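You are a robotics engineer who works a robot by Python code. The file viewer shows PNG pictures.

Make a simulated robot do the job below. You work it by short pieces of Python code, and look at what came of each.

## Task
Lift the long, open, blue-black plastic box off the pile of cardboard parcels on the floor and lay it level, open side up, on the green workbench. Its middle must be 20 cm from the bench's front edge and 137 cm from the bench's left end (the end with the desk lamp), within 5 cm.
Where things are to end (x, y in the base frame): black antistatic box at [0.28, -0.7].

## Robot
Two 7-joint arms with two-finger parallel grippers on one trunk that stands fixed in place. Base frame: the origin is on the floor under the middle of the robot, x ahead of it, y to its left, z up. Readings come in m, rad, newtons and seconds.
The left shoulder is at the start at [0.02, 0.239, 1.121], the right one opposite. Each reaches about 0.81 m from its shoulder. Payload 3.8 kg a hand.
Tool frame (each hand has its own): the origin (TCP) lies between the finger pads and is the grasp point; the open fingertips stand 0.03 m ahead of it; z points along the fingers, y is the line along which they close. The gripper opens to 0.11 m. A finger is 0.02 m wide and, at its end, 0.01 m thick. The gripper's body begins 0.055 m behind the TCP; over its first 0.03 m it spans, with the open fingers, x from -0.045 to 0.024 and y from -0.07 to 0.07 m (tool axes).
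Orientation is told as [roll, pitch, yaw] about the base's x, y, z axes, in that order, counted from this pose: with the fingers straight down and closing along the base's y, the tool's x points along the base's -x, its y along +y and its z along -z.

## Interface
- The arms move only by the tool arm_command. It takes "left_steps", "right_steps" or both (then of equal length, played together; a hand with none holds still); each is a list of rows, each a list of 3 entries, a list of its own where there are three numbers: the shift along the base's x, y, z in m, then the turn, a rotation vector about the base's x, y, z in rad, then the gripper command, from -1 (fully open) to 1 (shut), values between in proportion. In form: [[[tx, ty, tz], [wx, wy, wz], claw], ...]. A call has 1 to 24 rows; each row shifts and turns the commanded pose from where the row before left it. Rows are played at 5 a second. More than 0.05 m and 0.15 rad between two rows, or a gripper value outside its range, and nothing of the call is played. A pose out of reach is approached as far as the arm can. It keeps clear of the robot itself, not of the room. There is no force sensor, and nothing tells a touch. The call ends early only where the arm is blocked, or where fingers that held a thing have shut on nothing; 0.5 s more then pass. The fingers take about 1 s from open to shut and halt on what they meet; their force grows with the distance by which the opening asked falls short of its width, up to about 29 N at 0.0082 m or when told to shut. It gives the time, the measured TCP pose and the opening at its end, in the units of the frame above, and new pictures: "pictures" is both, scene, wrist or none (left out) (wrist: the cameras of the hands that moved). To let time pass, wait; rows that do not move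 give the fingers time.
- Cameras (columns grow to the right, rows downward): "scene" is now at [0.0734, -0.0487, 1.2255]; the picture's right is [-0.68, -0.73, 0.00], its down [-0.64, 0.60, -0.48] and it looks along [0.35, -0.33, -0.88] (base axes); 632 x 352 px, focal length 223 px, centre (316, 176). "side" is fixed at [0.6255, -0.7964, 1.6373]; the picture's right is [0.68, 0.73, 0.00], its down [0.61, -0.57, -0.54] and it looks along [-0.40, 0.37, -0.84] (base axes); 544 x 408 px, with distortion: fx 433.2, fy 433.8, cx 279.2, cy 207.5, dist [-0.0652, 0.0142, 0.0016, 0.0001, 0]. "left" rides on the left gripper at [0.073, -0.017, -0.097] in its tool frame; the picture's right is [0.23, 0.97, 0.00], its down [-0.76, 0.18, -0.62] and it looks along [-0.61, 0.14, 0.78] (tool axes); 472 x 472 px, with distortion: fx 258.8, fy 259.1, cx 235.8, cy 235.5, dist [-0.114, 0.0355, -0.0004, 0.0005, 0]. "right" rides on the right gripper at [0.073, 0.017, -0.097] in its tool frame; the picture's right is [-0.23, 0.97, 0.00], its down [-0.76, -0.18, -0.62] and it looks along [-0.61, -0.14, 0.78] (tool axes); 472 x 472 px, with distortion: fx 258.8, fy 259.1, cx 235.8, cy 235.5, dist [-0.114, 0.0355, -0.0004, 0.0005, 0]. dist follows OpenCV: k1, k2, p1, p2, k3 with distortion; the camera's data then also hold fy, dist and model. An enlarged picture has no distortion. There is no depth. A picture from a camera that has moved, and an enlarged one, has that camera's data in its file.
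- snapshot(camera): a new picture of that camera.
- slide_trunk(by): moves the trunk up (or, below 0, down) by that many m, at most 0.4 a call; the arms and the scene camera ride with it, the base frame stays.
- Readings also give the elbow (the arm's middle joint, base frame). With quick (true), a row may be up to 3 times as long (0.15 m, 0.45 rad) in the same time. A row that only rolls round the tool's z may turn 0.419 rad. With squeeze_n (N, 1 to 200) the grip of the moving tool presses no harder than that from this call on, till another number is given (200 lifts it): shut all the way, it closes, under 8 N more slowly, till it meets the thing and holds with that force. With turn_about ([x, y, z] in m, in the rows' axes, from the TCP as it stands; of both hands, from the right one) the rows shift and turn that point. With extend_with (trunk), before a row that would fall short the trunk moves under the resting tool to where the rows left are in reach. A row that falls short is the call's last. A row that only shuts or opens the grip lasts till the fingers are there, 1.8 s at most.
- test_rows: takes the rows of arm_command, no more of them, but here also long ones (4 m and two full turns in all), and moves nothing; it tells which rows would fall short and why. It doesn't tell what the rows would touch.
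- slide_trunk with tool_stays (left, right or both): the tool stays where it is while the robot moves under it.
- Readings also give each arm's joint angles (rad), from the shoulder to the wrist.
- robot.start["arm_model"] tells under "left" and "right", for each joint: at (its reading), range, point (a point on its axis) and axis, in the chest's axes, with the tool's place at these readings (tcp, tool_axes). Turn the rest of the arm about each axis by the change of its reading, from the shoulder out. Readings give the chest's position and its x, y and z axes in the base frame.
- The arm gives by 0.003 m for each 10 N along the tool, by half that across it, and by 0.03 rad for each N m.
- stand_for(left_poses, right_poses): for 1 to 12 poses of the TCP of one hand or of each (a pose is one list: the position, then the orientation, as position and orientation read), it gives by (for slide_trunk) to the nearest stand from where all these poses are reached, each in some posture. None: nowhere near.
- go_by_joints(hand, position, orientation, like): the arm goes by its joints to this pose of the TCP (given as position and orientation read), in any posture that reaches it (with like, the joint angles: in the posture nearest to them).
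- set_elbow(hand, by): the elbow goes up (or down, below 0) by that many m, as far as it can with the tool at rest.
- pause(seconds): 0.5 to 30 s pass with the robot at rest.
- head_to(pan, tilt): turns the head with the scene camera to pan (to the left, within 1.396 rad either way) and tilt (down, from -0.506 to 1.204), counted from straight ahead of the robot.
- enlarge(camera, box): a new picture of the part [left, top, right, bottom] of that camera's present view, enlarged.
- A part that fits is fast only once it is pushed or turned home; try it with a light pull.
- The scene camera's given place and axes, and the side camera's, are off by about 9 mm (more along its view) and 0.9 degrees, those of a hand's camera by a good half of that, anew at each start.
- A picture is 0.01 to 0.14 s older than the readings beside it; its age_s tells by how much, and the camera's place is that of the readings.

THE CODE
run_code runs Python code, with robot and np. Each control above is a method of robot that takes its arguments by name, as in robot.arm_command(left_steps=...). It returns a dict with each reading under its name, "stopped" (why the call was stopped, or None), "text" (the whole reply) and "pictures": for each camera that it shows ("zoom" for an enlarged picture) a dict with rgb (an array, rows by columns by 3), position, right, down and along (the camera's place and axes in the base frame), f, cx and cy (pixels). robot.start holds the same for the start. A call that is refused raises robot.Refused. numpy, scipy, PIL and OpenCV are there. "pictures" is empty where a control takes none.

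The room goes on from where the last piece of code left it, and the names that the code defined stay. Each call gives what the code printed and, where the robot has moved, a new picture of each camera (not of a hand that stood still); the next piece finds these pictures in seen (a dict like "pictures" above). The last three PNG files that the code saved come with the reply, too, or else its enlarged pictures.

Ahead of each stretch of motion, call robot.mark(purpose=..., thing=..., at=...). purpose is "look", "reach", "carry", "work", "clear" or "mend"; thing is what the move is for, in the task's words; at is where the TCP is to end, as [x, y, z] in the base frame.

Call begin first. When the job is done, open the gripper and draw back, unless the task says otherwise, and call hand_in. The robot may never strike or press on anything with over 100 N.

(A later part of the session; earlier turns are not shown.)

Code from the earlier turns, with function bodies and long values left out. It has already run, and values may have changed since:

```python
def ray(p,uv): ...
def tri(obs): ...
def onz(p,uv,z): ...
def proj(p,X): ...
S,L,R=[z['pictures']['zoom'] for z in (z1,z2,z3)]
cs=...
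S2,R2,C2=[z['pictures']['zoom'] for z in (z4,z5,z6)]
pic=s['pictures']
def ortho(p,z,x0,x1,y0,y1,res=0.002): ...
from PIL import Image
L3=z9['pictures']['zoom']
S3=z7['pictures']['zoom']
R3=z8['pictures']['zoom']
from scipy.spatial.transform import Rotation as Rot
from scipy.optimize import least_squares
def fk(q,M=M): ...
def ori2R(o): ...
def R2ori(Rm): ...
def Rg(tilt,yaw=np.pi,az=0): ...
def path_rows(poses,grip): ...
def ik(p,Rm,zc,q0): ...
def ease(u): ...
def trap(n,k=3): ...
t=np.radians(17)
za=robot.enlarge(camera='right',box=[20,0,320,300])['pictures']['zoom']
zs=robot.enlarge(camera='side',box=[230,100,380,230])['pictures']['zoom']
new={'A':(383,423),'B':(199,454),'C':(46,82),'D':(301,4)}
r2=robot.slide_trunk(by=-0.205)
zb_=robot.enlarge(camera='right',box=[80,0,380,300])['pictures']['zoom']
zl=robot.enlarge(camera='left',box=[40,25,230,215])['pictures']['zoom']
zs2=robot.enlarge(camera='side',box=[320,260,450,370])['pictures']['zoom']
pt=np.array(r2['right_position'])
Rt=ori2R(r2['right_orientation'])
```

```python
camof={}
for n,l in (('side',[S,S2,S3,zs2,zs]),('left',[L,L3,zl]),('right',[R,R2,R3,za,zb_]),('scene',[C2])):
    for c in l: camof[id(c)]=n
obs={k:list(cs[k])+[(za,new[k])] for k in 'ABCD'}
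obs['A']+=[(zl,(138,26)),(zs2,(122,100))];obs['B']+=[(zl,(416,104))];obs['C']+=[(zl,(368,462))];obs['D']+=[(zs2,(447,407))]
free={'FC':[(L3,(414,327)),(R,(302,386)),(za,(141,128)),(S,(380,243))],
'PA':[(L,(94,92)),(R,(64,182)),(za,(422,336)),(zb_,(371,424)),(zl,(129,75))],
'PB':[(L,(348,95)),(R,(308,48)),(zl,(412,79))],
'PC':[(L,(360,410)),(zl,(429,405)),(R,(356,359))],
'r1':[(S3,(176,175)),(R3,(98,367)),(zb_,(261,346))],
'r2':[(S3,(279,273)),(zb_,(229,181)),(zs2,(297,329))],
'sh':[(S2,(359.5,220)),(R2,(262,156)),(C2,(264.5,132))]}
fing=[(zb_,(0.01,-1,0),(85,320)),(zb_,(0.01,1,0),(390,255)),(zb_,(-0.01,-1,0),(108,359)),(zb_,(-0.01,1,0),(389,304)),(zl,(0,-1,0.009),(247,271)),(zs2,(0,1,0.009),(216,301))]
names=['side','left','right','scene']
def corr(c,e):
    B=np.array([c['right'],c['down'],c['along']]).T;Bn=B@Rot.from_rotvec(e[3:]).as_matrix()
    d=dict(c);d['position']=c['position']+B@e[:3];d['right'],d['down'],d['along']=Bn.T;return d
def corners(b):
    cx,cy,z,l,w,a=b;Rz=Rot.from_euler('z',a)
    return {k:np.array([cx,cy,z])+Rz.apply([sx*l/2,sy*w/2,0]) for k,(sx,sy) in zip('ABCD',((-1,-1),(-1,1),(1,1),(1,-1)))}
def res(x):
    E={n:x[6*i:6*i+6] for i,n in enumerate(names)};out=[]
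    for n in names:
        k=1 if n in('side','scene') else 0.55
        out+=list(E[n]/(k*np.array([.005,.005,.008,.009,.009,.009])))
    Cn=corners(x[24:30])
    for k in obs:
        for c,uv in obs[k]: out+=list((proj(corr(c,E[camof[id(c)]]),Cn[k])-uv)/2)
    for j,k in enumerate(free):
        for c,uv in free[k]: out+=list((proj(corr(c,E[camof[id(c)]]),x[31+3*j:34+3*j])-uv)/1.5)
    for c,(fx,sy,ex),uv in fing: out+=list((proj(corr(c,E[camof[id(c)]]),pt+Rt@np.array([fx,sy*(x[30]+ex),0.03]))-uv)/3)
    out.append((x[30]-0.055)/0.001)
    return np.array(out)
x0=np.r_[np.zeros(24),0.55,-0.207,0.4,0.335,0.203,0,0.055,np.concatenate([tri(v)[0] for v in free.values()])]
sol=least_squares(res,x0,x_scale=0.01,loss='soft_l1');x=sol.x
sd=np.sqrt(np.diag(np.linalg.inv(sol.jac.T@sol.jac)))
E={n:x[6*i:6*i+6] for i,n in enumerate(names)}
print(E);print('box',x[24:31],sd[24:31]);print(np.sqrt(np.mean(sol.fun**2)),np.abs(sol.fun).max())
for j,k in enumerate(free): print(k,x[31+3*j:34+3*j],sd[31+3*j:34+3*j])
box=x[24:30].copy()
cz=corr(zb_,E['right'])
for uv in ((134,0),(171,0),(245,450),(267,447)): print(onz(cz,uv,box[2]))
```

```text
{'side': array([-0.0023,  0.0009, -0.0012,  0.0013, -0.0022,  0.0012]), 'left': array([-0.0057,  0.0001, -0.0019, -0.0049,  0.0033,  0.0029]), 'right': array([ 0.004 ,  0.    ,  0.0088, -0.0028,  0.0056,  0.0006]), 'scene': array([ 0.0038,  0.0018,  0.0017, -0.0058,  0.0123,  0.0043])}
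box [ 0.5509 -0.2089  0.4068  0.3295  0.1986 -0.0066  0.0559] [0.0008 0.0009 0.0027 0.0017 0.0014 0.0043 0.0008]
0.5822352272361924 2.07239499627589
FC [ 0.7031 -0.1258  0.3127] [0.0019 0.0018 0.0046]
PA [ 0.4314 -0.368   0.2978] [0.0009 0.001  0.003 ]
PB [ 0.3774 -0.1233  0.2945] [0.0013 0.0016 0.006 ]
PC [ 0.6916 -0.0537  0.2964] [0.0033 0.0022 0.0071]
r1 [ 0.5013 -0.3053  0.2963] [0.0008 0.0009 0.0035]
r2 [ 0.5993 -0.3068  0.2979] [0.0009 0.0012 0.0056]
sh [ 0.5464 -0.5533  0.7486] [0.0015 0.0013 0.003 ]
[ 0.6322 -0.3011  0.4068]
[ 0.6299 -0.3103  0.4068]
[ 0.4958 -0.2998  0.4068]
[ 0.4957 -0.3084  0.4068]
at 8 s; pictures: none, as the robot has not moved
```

```python
pg=np.array([0.555,-0.305,0.379])
us=trap(5,2)
ps=[(pt+(pg-pt)*u,Rt) for u in us]
rows=path_rows(ps,[-0.8,-0.5,-0.2,0.1,0.4])+[[[0,0,0],[0,0,0],1]]
tr=robot.test_rows(right_steps=rows);print(tr['text'])
if tr['text'].startswith('every'):
    robot.mark(purpose='reach',thing='blue-black plastic box',at=list(map(float,pg)))
    r3=robot.arm_command(right_steps=rows,pictures='none');print(r3['text'])
    zs3=robot.enlarge(camera='side',box=[320,230,500,400])['pictures']['zoom']
    zl3=robot.enlarge(camera='left',box=[40,25,230,215])['pictures']['zoom']
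```

```text
every row is in reach
time_s: 10.3
left_position: [0.4185, -0.0457, 0.8469]
left_orientation: [-0.001, 0.0, 0.0]
left_gripper_width: 0.11
left_joint angles: [1.724, 0.075, -1.388, 1.442, -1.442, 1.782, -1.747]
left_elbow: [0.3367, 0.2302, 0.9718]
right_position: [0.5528, -0.3044, 0.3805]
right_orientation: [-0.002, 0.293, 3.139]
right_gripper_width: 0.0088
right_joint angles: [0.737, 0.415, -0.986, 0.747, -2.311, 0.86, 0.298]
right_elbow: [0.2323, -0.3441, 0.7009]
right joints allow a turn about the tool's z of: [2.967, -3.491]
trunk travel left (down, up): [-0.013, 0.557]
chest position: [-0.0001, -0.0001, 0.915]
chest axes: [[1.0, 0.0, 0.0], [0.0, 1.0, 0.0], [0.0, 0.0, 1.0]]
head pan, tilt: [-0.749, 1.066]
at 10 s; pictures: scene, right, side, 045_zoom.png, 046_zoom.png
```

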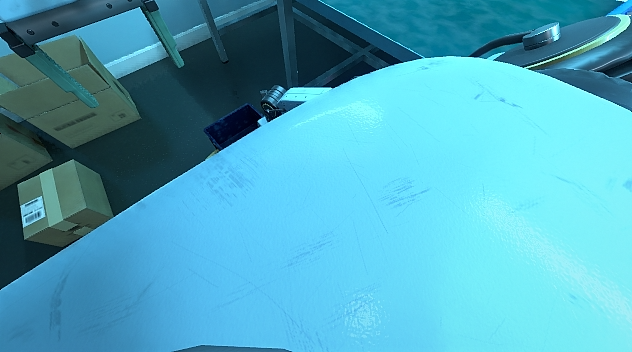

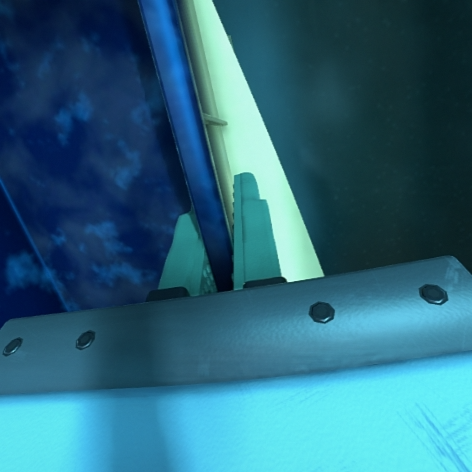

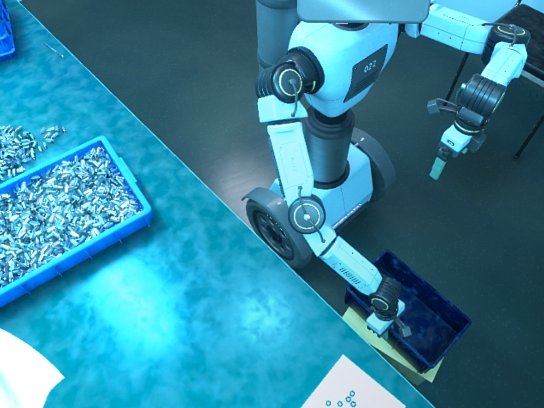

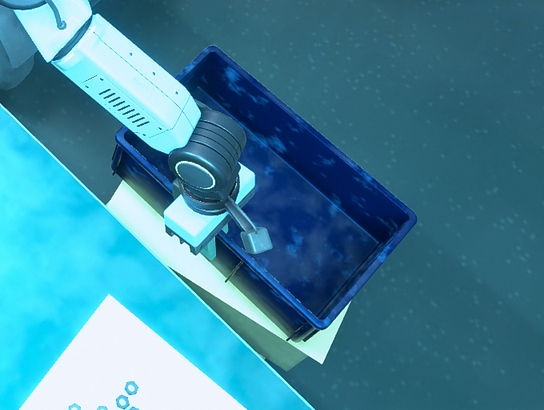

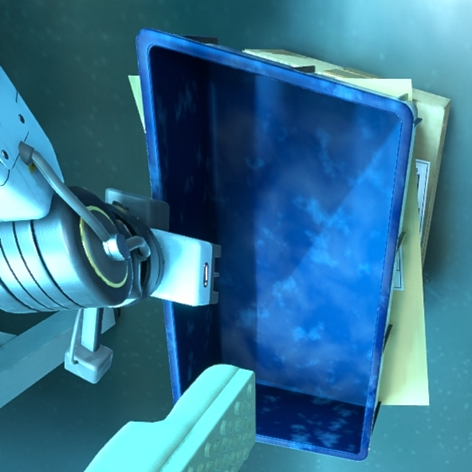

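```python
W3=seen['right']
pc=np.array(r3['right_position']);Rc=ori2R(r3['right_orientation'])
robot.mark(purpose='carry',thing='blue-black plastic box',at=[0.282,-0.796,0.833])
rows=[[[0,0,dz],[0,0,0],1] for dz in (0.006,0.011,0.014,0.011)]
r4=robot.arm_command(right_steps=rows,pictures='none');print(r4['text'])
zs4=robot.enlarge(camera='side',box=[320,230,500,400])['pictures']['zoom']
zl4=robot.enlarge(camera='left',box=[40,25,230,215])['pictures']['zoom']
```

```text
time_s: 11.8
left_position: [0.419, -0.0458, 0.8467]
left_orientation: [-0.001, 0.0, 0.0]
left_gripper_width: 0.11
left_joint angles: [1.724, 0.075, -1.388, 1.44, -1.442, 1.782, -1.749]
left_elbow: [0.3392, 0.2329, 0.9684]
right_position: [0.5536, -0.3044, 0.4196]
right_orientation: [0.003, 0.298, 3.141]
right_gripper_width: 0.0094
right_joint angles: [0.733, 0.52, -0.988, 0.984, -2.34, 0.983, 0.408]
right_elbow: [0.2294, -0.3806, 0.7114]
right joints allow a turn about the tool's z of: [2.967, -3.665]
trunk travel left (down, up): [-0.013, 0.557]
chest position: [0.0001, -0.0002, 0.9149]
chest axes: [[1.0, 0.0, -0.0003], [0.0, 1.0, 0.0001], [0.0003, -0.0001, 1.0]]
head pan, tilt: [-0.749, 1.066]
at 12 s; pictures: scene, right, side, 049_zoom.png, 050_zoom.png
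```

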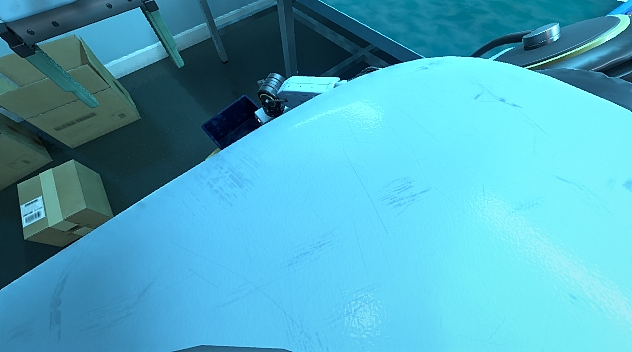

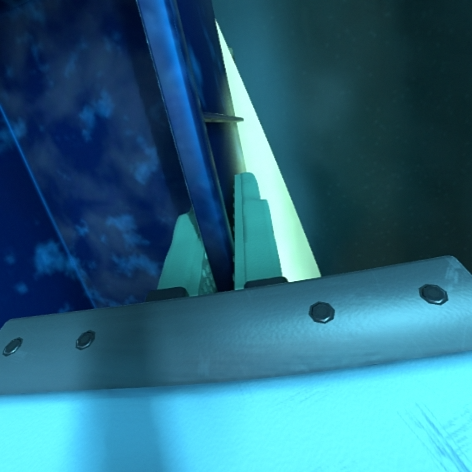

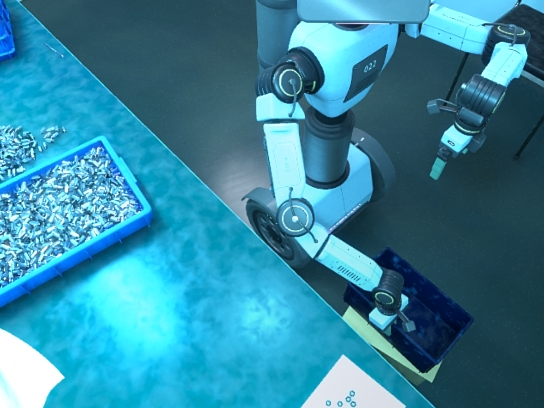

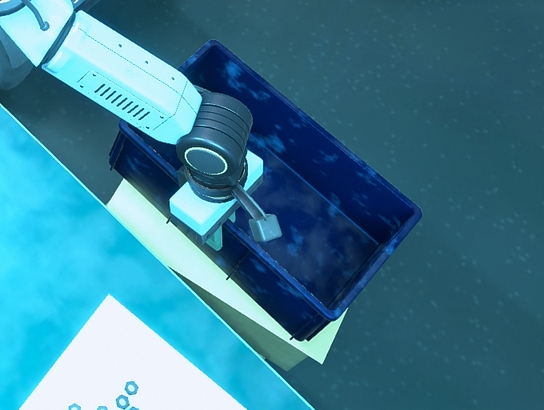

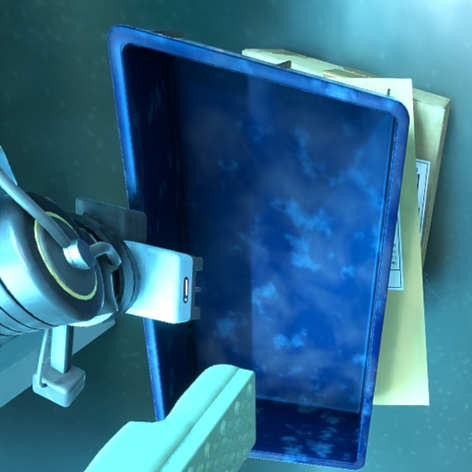

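```python
BL,BW,BH=0.33,0.199,0.11
loc={k:np.array([sx*BL/2,sy*BW/2,0]) for k,(sx,sy) in zip('ABCD',((-1,-1),(-1,1),(1,1),(1,-1)))}
loc['r2']=np.array([0.049,-0.0975,-0.11]);loc['r1']=np.array([-0.049,-0.0975,-0.11])
def fitbox(ob,x0,tcp=None):
    def f(x):
        Rb=Rot.from_euler('xyz',x[3:])
        o=[proj(corr(c,E[n]),x[:3]+Rb.apply(loc[k]))-uv for n,c,k,uv in ob]
        if tcp is not None: o.append((x[:3]+Rb.apply([-0.005,-0.0955,0])-tcp)/0.002)
        return np.concatenate(o)
    r=least_squares(f,x0);return r.x,np.sqrt(np.mean(r.fun**2))
ob=[('side',zs4,'B',(213,38)),('side',zs4,'C',(425,211)),('side',zs4,'D',(335,322)),('left',zl4,'A',(110,22)),('left',zl4,'B',(410,104)),('left',zl4,'C',(364,470)),('right',seen['right'],'r2',(242,120))]
xb,e=fitbox(ob,[0.55,-0.21,0.43,0,0,0]);print(xb[:3],np.degrees(xb[3:]),e)
for k in 'ABCD': print(k,xb[:3]+Rot.from_euler('xyz',xb[3:]).apply(loc[k]-[0,0,BH]))
```

```text
[ 0.5498 -0.209   0.4344] [-7.3794 -1.066  -0.0989] 0.7751892892980566
A [ 0.3864 -0.3215  0.3351]
B [ 0.3872 -0.1242  0.3095]
C [ 0.7171 -0.1247  0.3157]
D [ 0.7163 -0.3221  0.3412]
at 12 s; pictures: none, as the robot has not moved
```

```python
W4=seen['right']
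robot.mark(purpose='carry',thing='blue-black plastic box',at=[0.282,-0.796,0.833])
r5=robot.slide_trunk(by=0.205);print(r5['text'])
zs5=robot.enlarge(camera='side',box=[330,190,530,360])['pictures']['zoom']
zl5=robot.enlarge(camera='left',box=[40,25,230,215])['pictures']['zoom']
```

```text
time_s: 14.7
left_position: [0.4194, -0.0468, 1.0504]
left_orientation: [-0.001, 0.0, 0.0]
left_gripper_width: 0.11
left_joint angles: [1.716, 0.075, -1.382, 1.442, -1.449, 1.785, -1.747]
left_elbow: [0.3393, 0.2318, 1.1751]
right_position: [0.5523, -0.305, 0.6241]
right_orientation: [0.003, 0.299, -3.142]
right_gripper_width: 0.0094
right_joint angles: [0.731, 0.517, -0.983, 0.979, -2.342, 0.983, 0.403]
right_elbow: [0.2299, -0.3743, 0.9148]
trunk travel left (down, up): [-0.218, 0.352]
chest position: [0.001, 0.0007, 1.1218]
chest axes: [[1.0, 0.0, -0.0003], [0.0, 1.0, 0.0001], [0.0003, -0.0001, 1.0]]
head pan, tilt: [-0.749, 1.066]
at 15 s; pictures: scene, right, left, side, 053_zoom.png, 054_zoom.png
```

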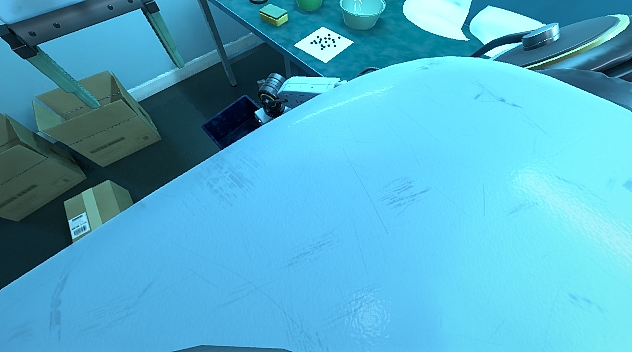

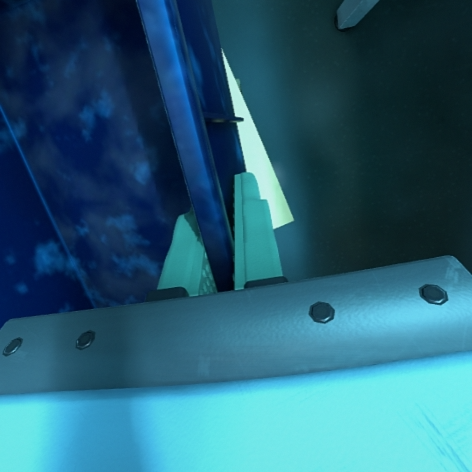

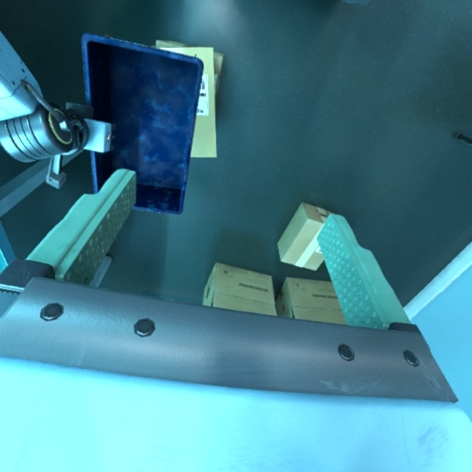

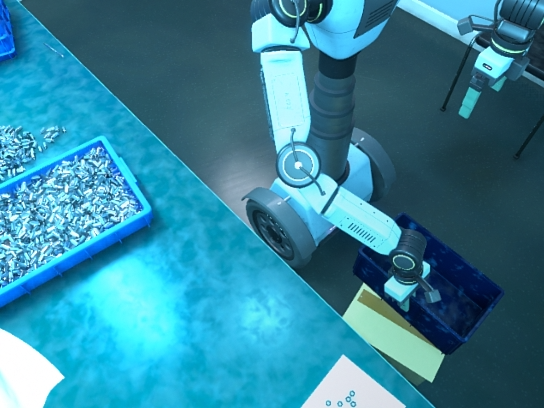

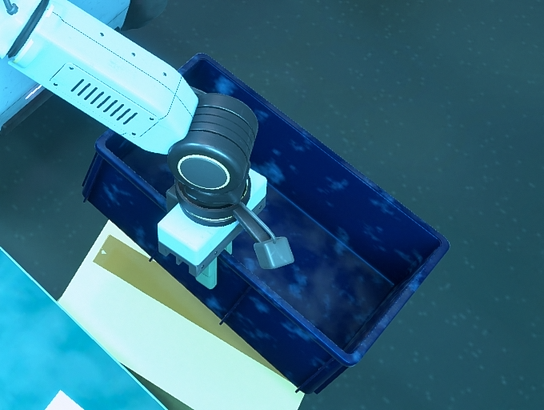

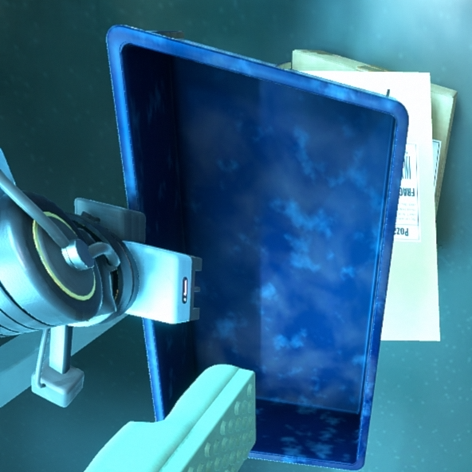

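```python
from scipy.interpolate import CubicSpline
pc=np.array(r5['right_position']);Rc=ori2R(r5['right_orientation'])
wp=np.array([pc,[0.535,-0.315,0.76],[0.49,-0.38,0.878],[0.415,-0.505,0.922],[0.328,-0.67,0.922],[0.284,-0.782,0.885]])
d=np.r_[0,np.cumsum(np.linalg.norm(np.diff(wp,axis=0),axis=1))];sp=CubicSpline(d/d[-1],wp)
ps=[(sp(u),Rc) for u in trap(24,4)]
carry=path_rows(ps,1)
print(max(np.linalg.norm(r[0]) for r in carry),robot.test_rows(right_steps=carry)['text'])
ext=[ps[i] for i in range(0,25,2)]+[(np.array([0.284,-0.796,0.831]),Rc),(np.array([0.26,-0.796,0.93]),Rc)]
print(robot.test_rows(right_steps=path_rows(ext,1))['text'])
q=np.array(r5['right_joint angles'])
rim=np.array([[-0.168,yy,0.027-0.13*yy] for yy in np.linspace(0,0.195,10)]+[[xx,-0.004,0.027] for xx in np.linspace(-0.168,0,10)])
for p,Rm in ext:
    q,e=ik(p,Rm,1.1218,q);pts=fk(q)[2]+[0,0,1.1218]
    fa=np.linspace(pts[3],pts[5],20)
    print(p.round(3),q.round(2),pts[3].round(2),round(e,4),'forearm-rim',np.linalg.norm(fa[:,None]-(p+rim)[None],axis=2).min().round(3))
cS=corr(pic['side'],E['side'])
print('edge',[onz(corr(S2,E['side']),uv,0.749) for uv in ((248,0),(543,288))],[onz(corr(R2,E['right']),uv,0.749) for uv in ((298,0),(421,379))])
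```

```text
0.03733871270758376 every row is in reach
every row is in reach
[ 0.552 -0.305  0.624] [ 0.73  0.52 -0.98  0.98 -2.34  0.98  0.4 ] [ 0.23 -0.38  0.91] 0.0 forearm-rim 0.155
[ 0.551 -0.303  0.649] [ 0.73  0.56 -0.98  1.09 -2.35  1.05  0.45] [ 0.22 -0.39  0.92] 0.0 forearm-rim 0.155
[ 0.544 -0.306  0.71 ] [ 0.76  0.67 -0.95  1.32 -2.32  1.2   0.52] [ 0.22 -0.42  0.94] 0.0 forearm-rim 0.155
[ 0.53  -0.321  0.782] [ 0.8   0.8  -0.9   1.53 -2.24  1.35  0.56] [ 0.21 -0.45  0.97] 0.0 forearm-rim 0.155
[ 0.509 -0.351  0.845] [ 0.83  0.94 -0.84  1.69 -2.13  1.46  0.56] [ 0.19 -0.49  1.  ] 0.0 forearm-rim 0.15
[ 0.48  -0.395  0.889] [ 0.83  1.1  -0.77  1.78 -2.    1.49  0.52] [ 0.16 -0.52  1.03] 0.0 forearm-rim 0.144
[ 0.446 -0.452  0.913] [ 0.77  1.31 -0.72  1.82 -1.86  1.41  0.42] [ 0.11 -0.55  1.06] 0.0 forearm-rim 0.146
[ 0.409 -0.515  0.923] [ 0.72  1.53 -0.75  1.8  -1.69  1.26  0.27] [ 0.06 -0.56  1.11] 0.0 forearm-rim 0.155
[ 0.374 -0.578  0.928] [ 0.71  1.7  -0.84  1.71 -1.51  1.13  0.05] [ 0.02 -0.56  1.15] 0.0 forearm-rim 0.155
[ 0.342 -0.64   0.926] [ 0.73  1.78 -0.95  1.57 -1.35  1.06 -0.2 ] [ 0.   -0.56  1.17] 0.0 forearm-rim 0.155
[ 0.313 -0.703  0.915] [ 0.74  1.78 -1.04  1.35 -1.22  1.05 -0.46] [ 0.   -0.56  1.16] 0.0 forearm-rim 0.155
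[ 0.292 -0.758  0.896] [ 0.75  1.7  -1.09  1.07 -1.12  1.09 -0.71] [ 0.02 -0.56  1.14] 0.0 forearm-rim 0.155
[ 0.284 -0.782  0.885] [ 0.75  1.63 -1.08  0.9  -1.1   1.13 -0.82] [ 0.03 -0.56  1.13] 0.0 forearm-rim 0.155
[ 0.284 -0.796  0.831] [ 0.71  1.49 -1.1   0.68 -1.04  1.09 -0.96] [ 0.06 -0.56  1.09] 0.0 forearm-rim 0.155
[ 0.26  -0.796  0.93 ] [ 0.74  1.7  -1.    0.88 -1.1   1.23 -0.86] [ 0.02 -0.56  1.14] 0.0 forearm-rim 0.155
edge [array([ 0.3928, -0.4993,  0.749 ]), array([ 0.6518, -0.5006,  0.749 ])] [array([ 0.4528, -0.4972,  0.749 ]), array([ 0.7905, -0.4991,  0.749 ])]
at 15 s; pictures: scene, side
```

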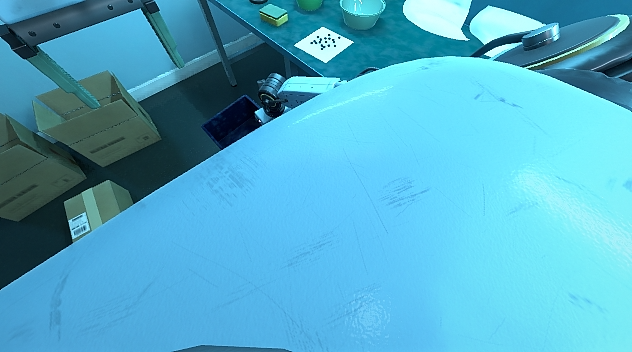

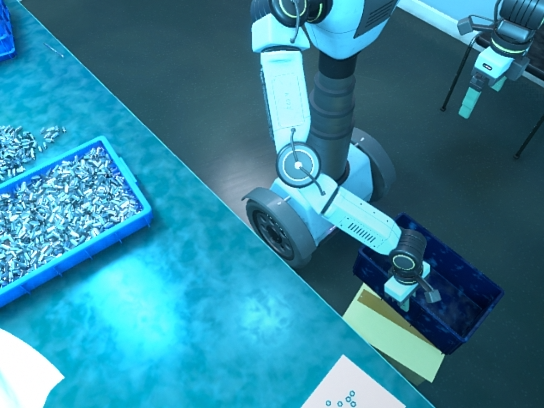

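```python
c5=robot.enlarge(camera='scene',box=[380,0,580,110])['pictures']['zoom']
s5=robot.enlarge(camera='side',box=[0,300,140,408])['pictures']['zoom']
cC=corr(seen['scene'],E['scene'])
print(tri([(cS,(65,377)),(cC,(470,28))]),tri([(cS,(36,407)),(cC,(490,6))]))
for uv in ((402,12),(430,32),(470,41),(470,28),(482,45)): print(onz(cC,uv,0.76))
```

```text
(array([ 0.2652, -0.963 ,  0.8289]), [0.023932138440137477, 0.023932138440137533]) (array([ 0.2752, -1.0252,  0.8642]), [0.006785572293896789, 0.0067855722938967656])
[ 0.5558 -0.9869  0.76  ]
[ 0.402  -0.9481  0.76  ]
[ 0.2733 -1.005   0.76  ]
[ 0.3147 -1.0823  0.76  ]
[ 0.2325 -1.0141  0.76  ]
at 15 s; pictures: 059_zoom.png, 060_zoom.png
```

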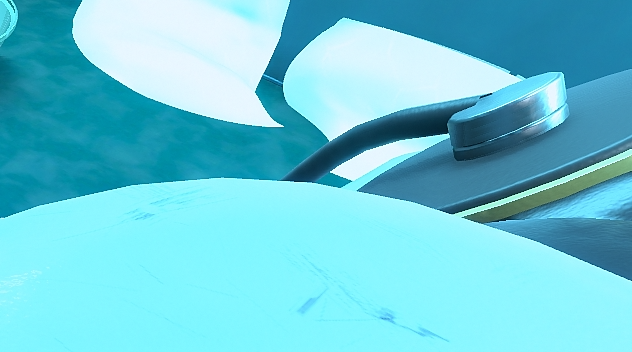

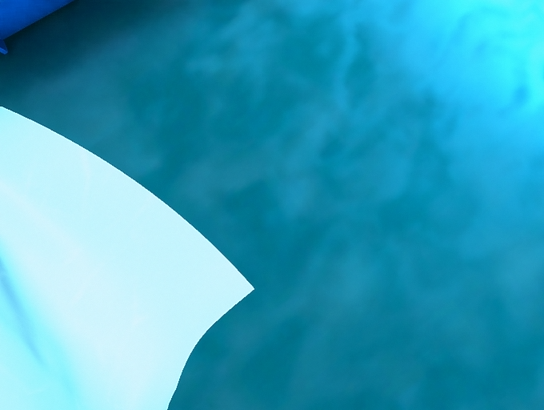

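```python
robot.mark(purpose='carry',thing='blue-black plastic box',at=[0.284,-0.796,0.833])
r6=robot.arm_command(right_steps=carry,pictures='none');print(r6['text'])
zs6=robot.enlarge(camera='side',box=[70,170,330,400])['pictures']['zoom']
```

```text
time_s: 19.7
left_position: [0.4191, -0.0468, 1.0511]
left_orientation: [-0.001, 0.0, 0.0]
left_gripper_width: 0.11
left_joint angles: [1.717, 0.075, -1.382, 1.442, -1.449, 1.785, -1.747]
left_elbow: [0.3393, 0.2318, 1.1751]
right_position: [0.287, -0.7756, 0.8903]
right_orientation: [-0.007, 0.3, -3.14]
right_gripper_width: 0.0
right_joint angles: [0.618, 1.658, -0.972, 0.942, -1.075, 1.119, -0.805]
right_elbow: [0.0289, -0.5618, 1.133]
right joints allow a turn about the tool's z of: [3.84, -2.094]
trunk travel left (down, up): [-0.218, 0.352]
chest position: [0.0007, 0.0005, 1.1219]
chest axes: [[1.0, 0.0, 0.0], [0.0, 1.0, 0.0003], [0.0, -0.0003, 1.0]]
head pan, tilt: [-0.749, 1.066]
stopped in row 24 (right hand): the held thing left the tool; the commanded pose is now the measured one
at 20 s; pictures: scene, right, side, 062_zoom.png
```

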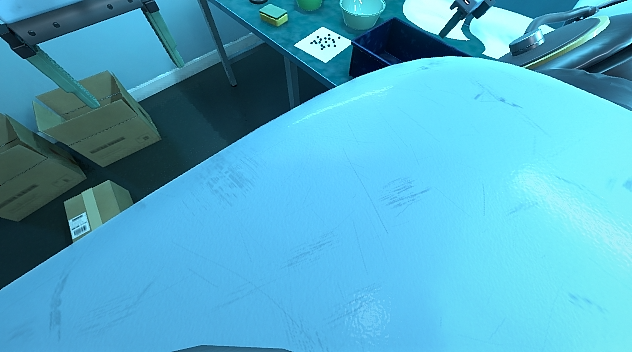

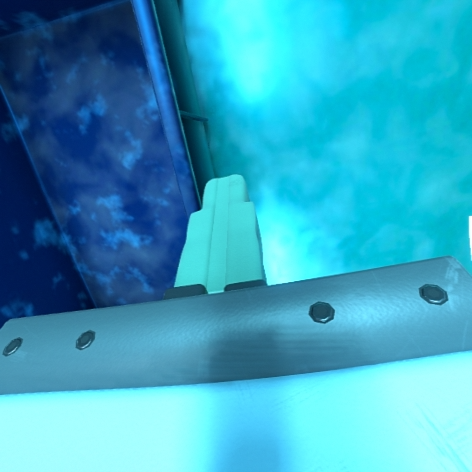

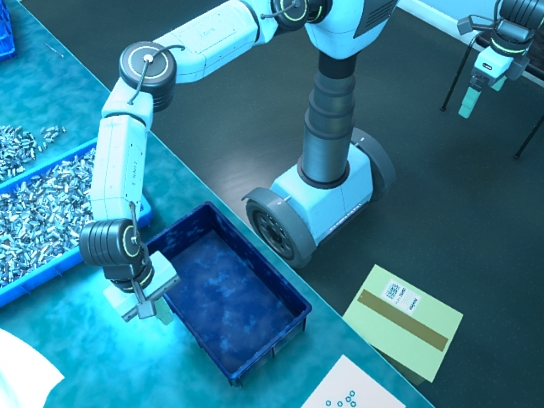

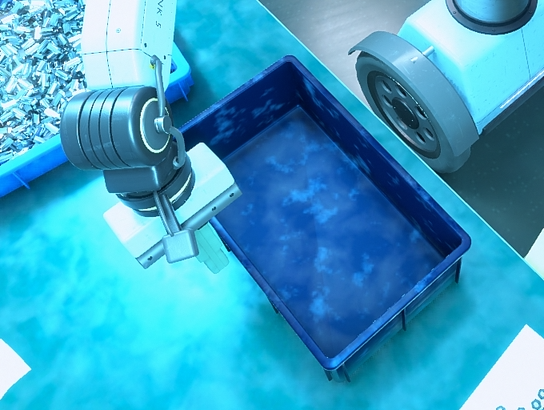

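```python
W6=seen['right'];Sd6=seen['side'];C6=seen['scene']
c=corr(zs6,E['side'])
for k,uv in (('B',(290,53)),('C',(474,242)),('D',(328,373))): print(k,onz(c,uv,0.859))
ob=[('side',zs6,'B',(290,53)),('side',zs6,'C',(474,242)),('side',zs6,'D',(328,373)),('right',W6,'r2',(208,120)),('scene',C6,'C',(351,41)),('scene',C6,'D',(394,17))]
xb,e=fitbox(ob,[0.32,-0.64,0.86,0,0,0]);print(xb[:3],np.degrees(xb[3:]),e)
cw=corr(W6,E['right'])
for uv in ((132,0),(148,0),(184,208),(196,208)): print(onz(cw,uv,0.859))
Image.fromarray(ortho(corr(Sd6,E['side']),0.859,0,0.7,-1.0,-0.4,0.001)).save('o1.png')
```

```text
B [ 0.1327 -0.5546  0.859 ]
C [ 0.4604 -0.561   0.859 ]
D [ 0.4563 -0.7592  0.859 ]
[ 0.2935 -0.6566  0.8547] [-0.0005 -0.6709 -0.9784] 0.9028989055049015
[ 0.3933 -0.7517  0.859 ]
[ 0.3913 -0.7589  0.859 ]
[ 0.2928 -0.7487  0.859 ]
[ 0.2914 -0.7554  0.859 ]
at 20 s; pictures: o1.png
```

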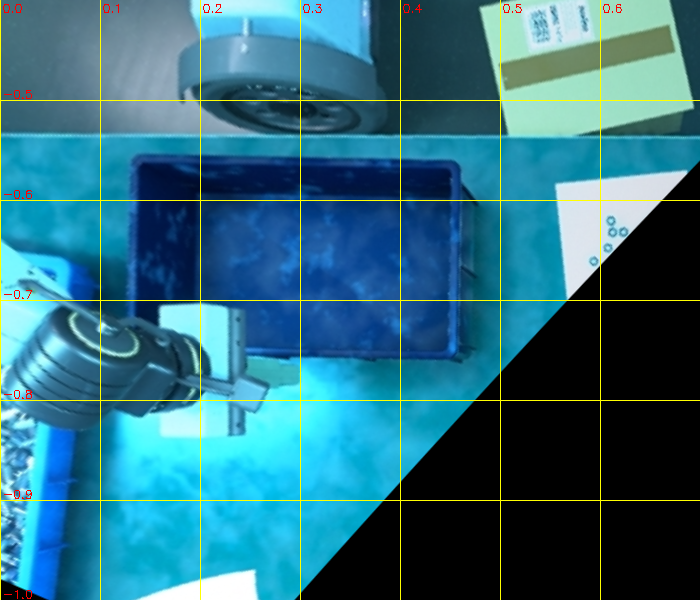

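```python
pc=np.array(r6['right_position']);Rc=ori2R(r6['right_orientation'])
Rn=Rg(t,-np.pi,np.radians(-1))
pg2=np.array([0.299,-0.7535,0.831])
wp=[pc,[0.288,-0.772,0.902],[0.29,-0.763,0.909],[0.293,-0.756,0.909],[0.295,-0.7535,0.905],[0.297,-0.7535,0.893],[0.298,-0.7535,0.874],[0.299,-0.7535,0.855],[0.299,-0.7535,0.839],pg2]
rv=Rot.from_matrix(Rn@Rc.T).as_rotvec()
ps=[(np.array(p),Rot.from_rotvec(rv*min(1,i/4)).as_matrix()@Rc) for i,p in enumerate(wp)]
rows=path_rows(ps,[1,1,0.4,0,0,0,0,0,0.3])+[[[0,0,0],[0,0,0],1]]
tr=robot.test_rows(right_steps=rows);print(tr['text'])
if tr['text'].startswith('every'):
    robot.mark(purpose='mend',thing='blue-black plastic box',at=list(map(float,pg2)))
    r7=robot.arm_command(right_steps=rows,pictures='none');print(r7['text'])
    zs7=robot.enlarge(camera='side',box=[70,170,330,400])['pictures']['zoom']
```

```text
every row is in reach
time_s: 22.6
left_position: [0.4191, -0.0465, 1.0512]
left_orientation: [-0.001, 0.0, 0.0]
left_gripper_width: 0.11
left_joint angles: [1.717, 0.075, -1.382, 1.442, -1.449, 1.785, -1.747]
left_elbow: [0.3393, 0.2318, 1.1751]
right_position: [0.2977, -0.7528, 0.8297]
right_orientation: [-0.004, 0.296, 3.126]
right_gripper_width: 0.0089
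right_joint angles: [0.553, 1.611, -1.051, 1.011, -1.04, 0.948, -0.744]
right_elbow: [0.0373, -0.561, 1.1191]
right joints allow a turn about the tool's z of: [3.665, -2.269]
trunk travel left (down, up): [-0.218, 0.352]
chest position: [0.0007, 0.0008, 1.1219]
chest axes: [[1.0, 0.0, 0.0], [0.0, 1.0, 0.0], [0.0, 0.0, 1.0]]
head pan, tilt: [-0.749, 1.066]
at 23 s; pictures: scene, right, side, 066_zoom.png
```

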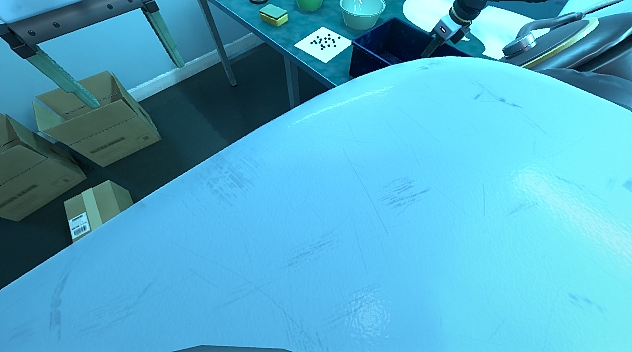

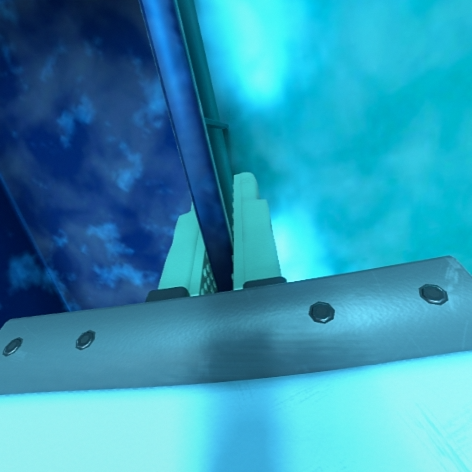

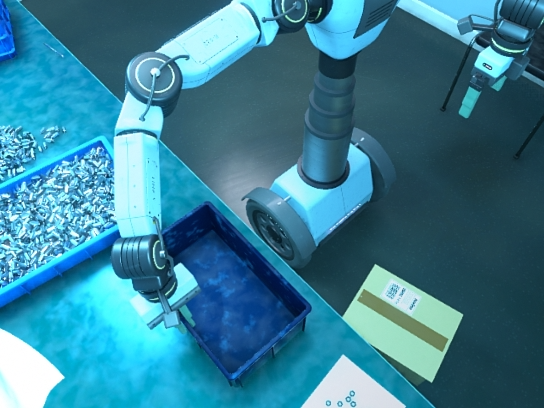

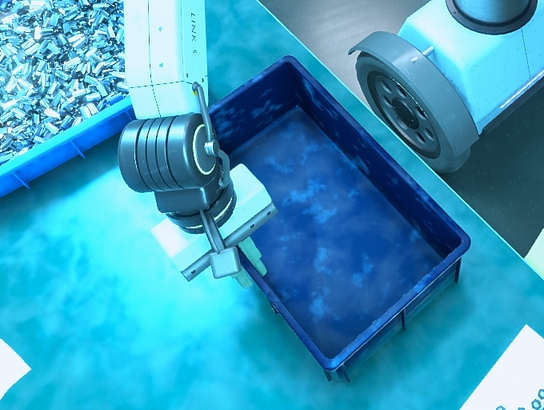

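```python
pc=np.array(r7['right_position']);Rc=ori2R(r7['right_orientation'])
dl=np.array([-0.0125,-0.043,0.0])
ps=[]
for u in np.linspace(0,1,16):
    h=ease(np.clip((u-0.25)/0.75,0,1))
    ps.append((pc+dl*h+[0,0,0.035*np.sin(np.pi*u)**1.5],Rot.from_euler('z',np.radians(1)*h).as_matrix()@Rc))
rows=path_rows(ps,1)
tr=robot.test_rows(right_steps=rows);print(tr['text'])
if tr['text'].startswith('every'):
    robot.mark(purpose='mend',thing='blue-black plastic box',at=list(map(float,pc+dl)))
    r8=robot.arm_command(right_steps=rows,pictures='none');print(r8['text'])
    zs8=robot.enlarge(camera='side',box=[70,170,330,400])['pictures']['zoom']
```

```text
every row is in reach
time_s: 26.0
left_position: [0.4192, -0.0468, 1.0511]
left_orientation: [-0.001, 0.0, 0.0]
left_gripper_width: 0.11
left_joint angles: [1.717, 0.075, -1.382, 1.442, -1.449, 1.785, -1.747]
left_elbow: [0.3393, 0.2318, 1.1751]
right_position: [0.2858, -0.7977, 0.8316]
right_orientation: [-0.011, 0.294, 3.135]
right_gripper_width: 0.009
right_joint angles: [0.625, 1.459, -0.941, 0.635, -1.114, 1.141, -0.963]
right_elbow: [0.0711, -0.5563, 1.0837]
right joints allow a turn about the tool's z of: [3.84, -1.92]
trunk travel left (down, up): [-0.218, 0.352]
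chest position: [0.0008, 0.0004, 1.1219]
chest axes: [[1.0, 0.0, -0.0001], [0.0, 1.0, 0.0003], [0.0001, -0.0003, 1.0]]
head pan, tilt: [-0.749, 1.066]
at 26 s; pictures: scene, right, side, 070_zoom.png
```

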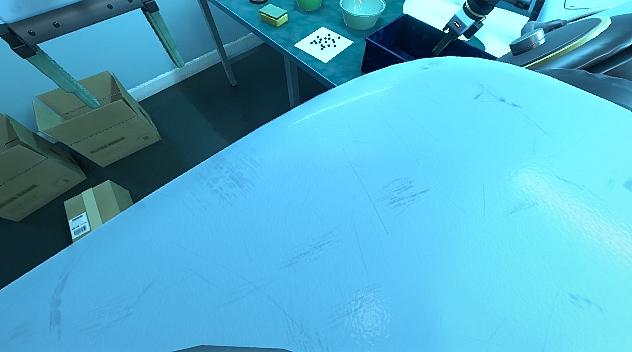

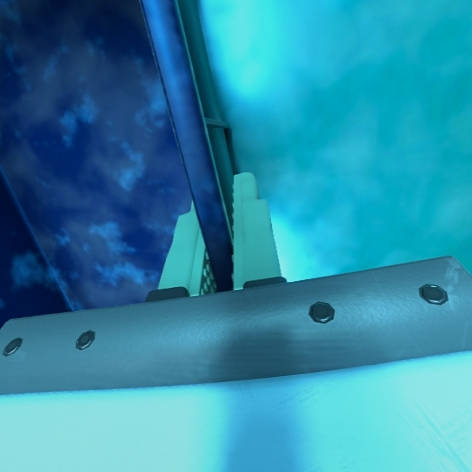

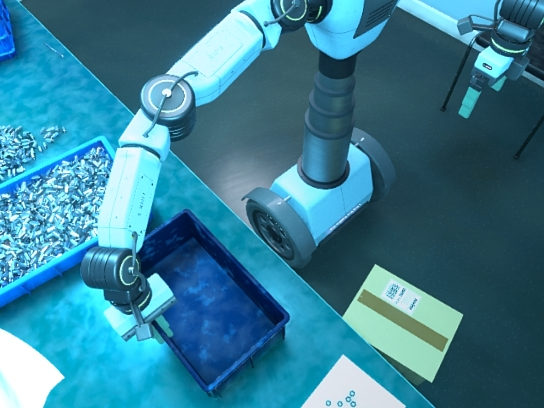

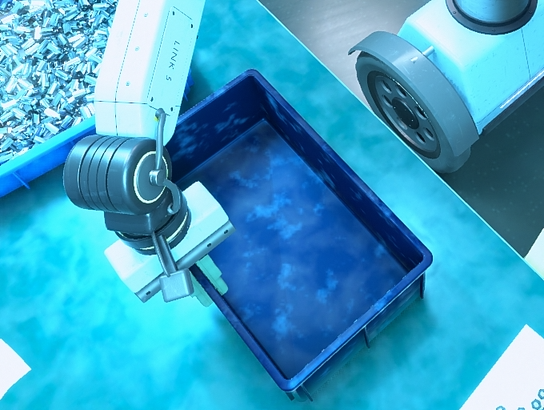

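```python
c=corr(zs8,E['side'])
B_,C_,D_=[onz(c,uv,0.858) for uv in ((251,67),(435,258),(286,395))]
mid=(B_+D_)/2;print(B_,C_,D_,mid)
rows=[[[0,0,-0.002],[0,0,0],1],[[0,0,0],[0,0,0],-0.1]]
for dz,g,dy in zip((0.015,0.03,0.035,0.035,0.03,0.02,0.01),(-0.45,-0.8,-1,-1,-1,-1,-1),(0,0.002,0.005,0.012,0.018,0.015,0.008)):
    rows.append([[-0.15*dz,dy,dz],[0,0,0],g])
tr=robot.test_rows(right_steps=rows);print(tr['text'])
if np.linalg.norm(mid[:2]-[0.28,-0.7])<0.02 and tr['text'].startswith('every'):
    end=np.array(r8['right_position'])+np.sum([r[0] for r in rows],axis=0)
    robot.mark(purpose='clear',thing='blue-black plastic box',at=list(map(float,end)))
    r9=robot.arm_command(right_steps=rows,pictures='none');print(r9['text'])
    zs9=robot.enlarge(camera='side',box=[70,170,330,400])['pictures']['zoom']
```

```text
[ 0.1157 -0.6023  0.858 ] [ 0.4444 -0.6033  0.858 ] [ 0.444  -0.8014  0.858 ] [ 0.2799 -0.7018  0.858 ]
every row is in reach
time_s: 28.6
left_position: [0.4191, -0.0466, 1.0511]
left_orientation: [-0.001, 0.0, 0.0]
left_gripper_width: 0.11
left_joint angles: [1.716, 0.075, -1.382, 1.442, -1.449, 1.785, -1.747]
left_elbow: [0.3402, 0.2343, 1.1766]
right_position: [0.2599, -0.7393, 1.0045]
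right_orientation: [0.0, 0.296, 3.136]
right_gripper_width: 0.1097
right_joint angles: [0.686, 1.944, -0.929, 1.267, -1.063, 1.22, -0.628]
right_elbow: [-0.0271, -0.5494, 1.2085]
right joints allow a turn about the tool's z of: [4.712, -2.443]
trunk travel left (down, up): [-0.218, 0.352]
chest position: [-0.0, -0.0002, 1.1207]
chest axes: [[1.0, 0.0, -0.0001], [0.0, 1.0, 0.0001], [0.0001, -0.0001, 1.0]]
head pan, tilt: [-0.749, 1.066]
at 29 s; pictures: scene, right, side, 074_zoom.png
```

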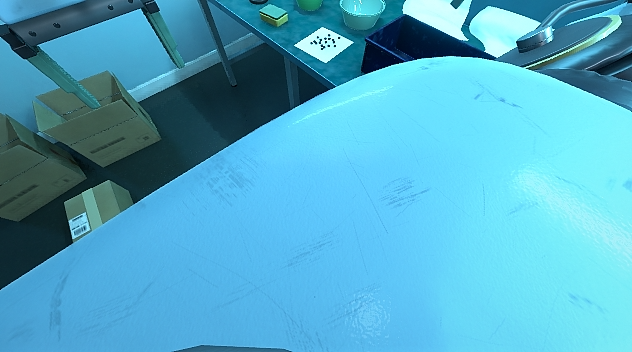

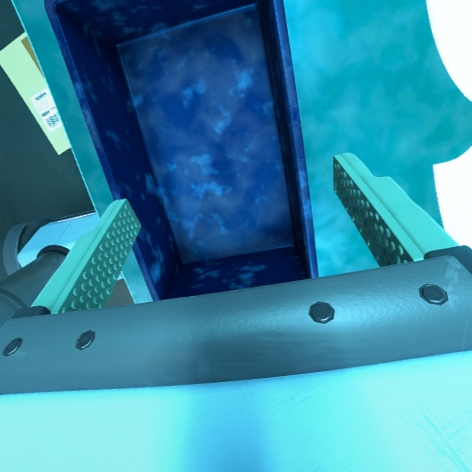

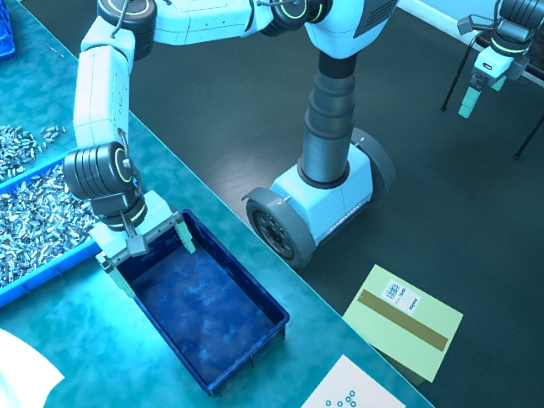

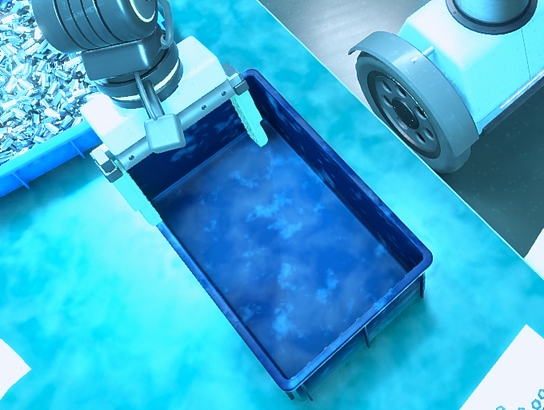

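Request:
hand_in()

```text
Handed in.
```

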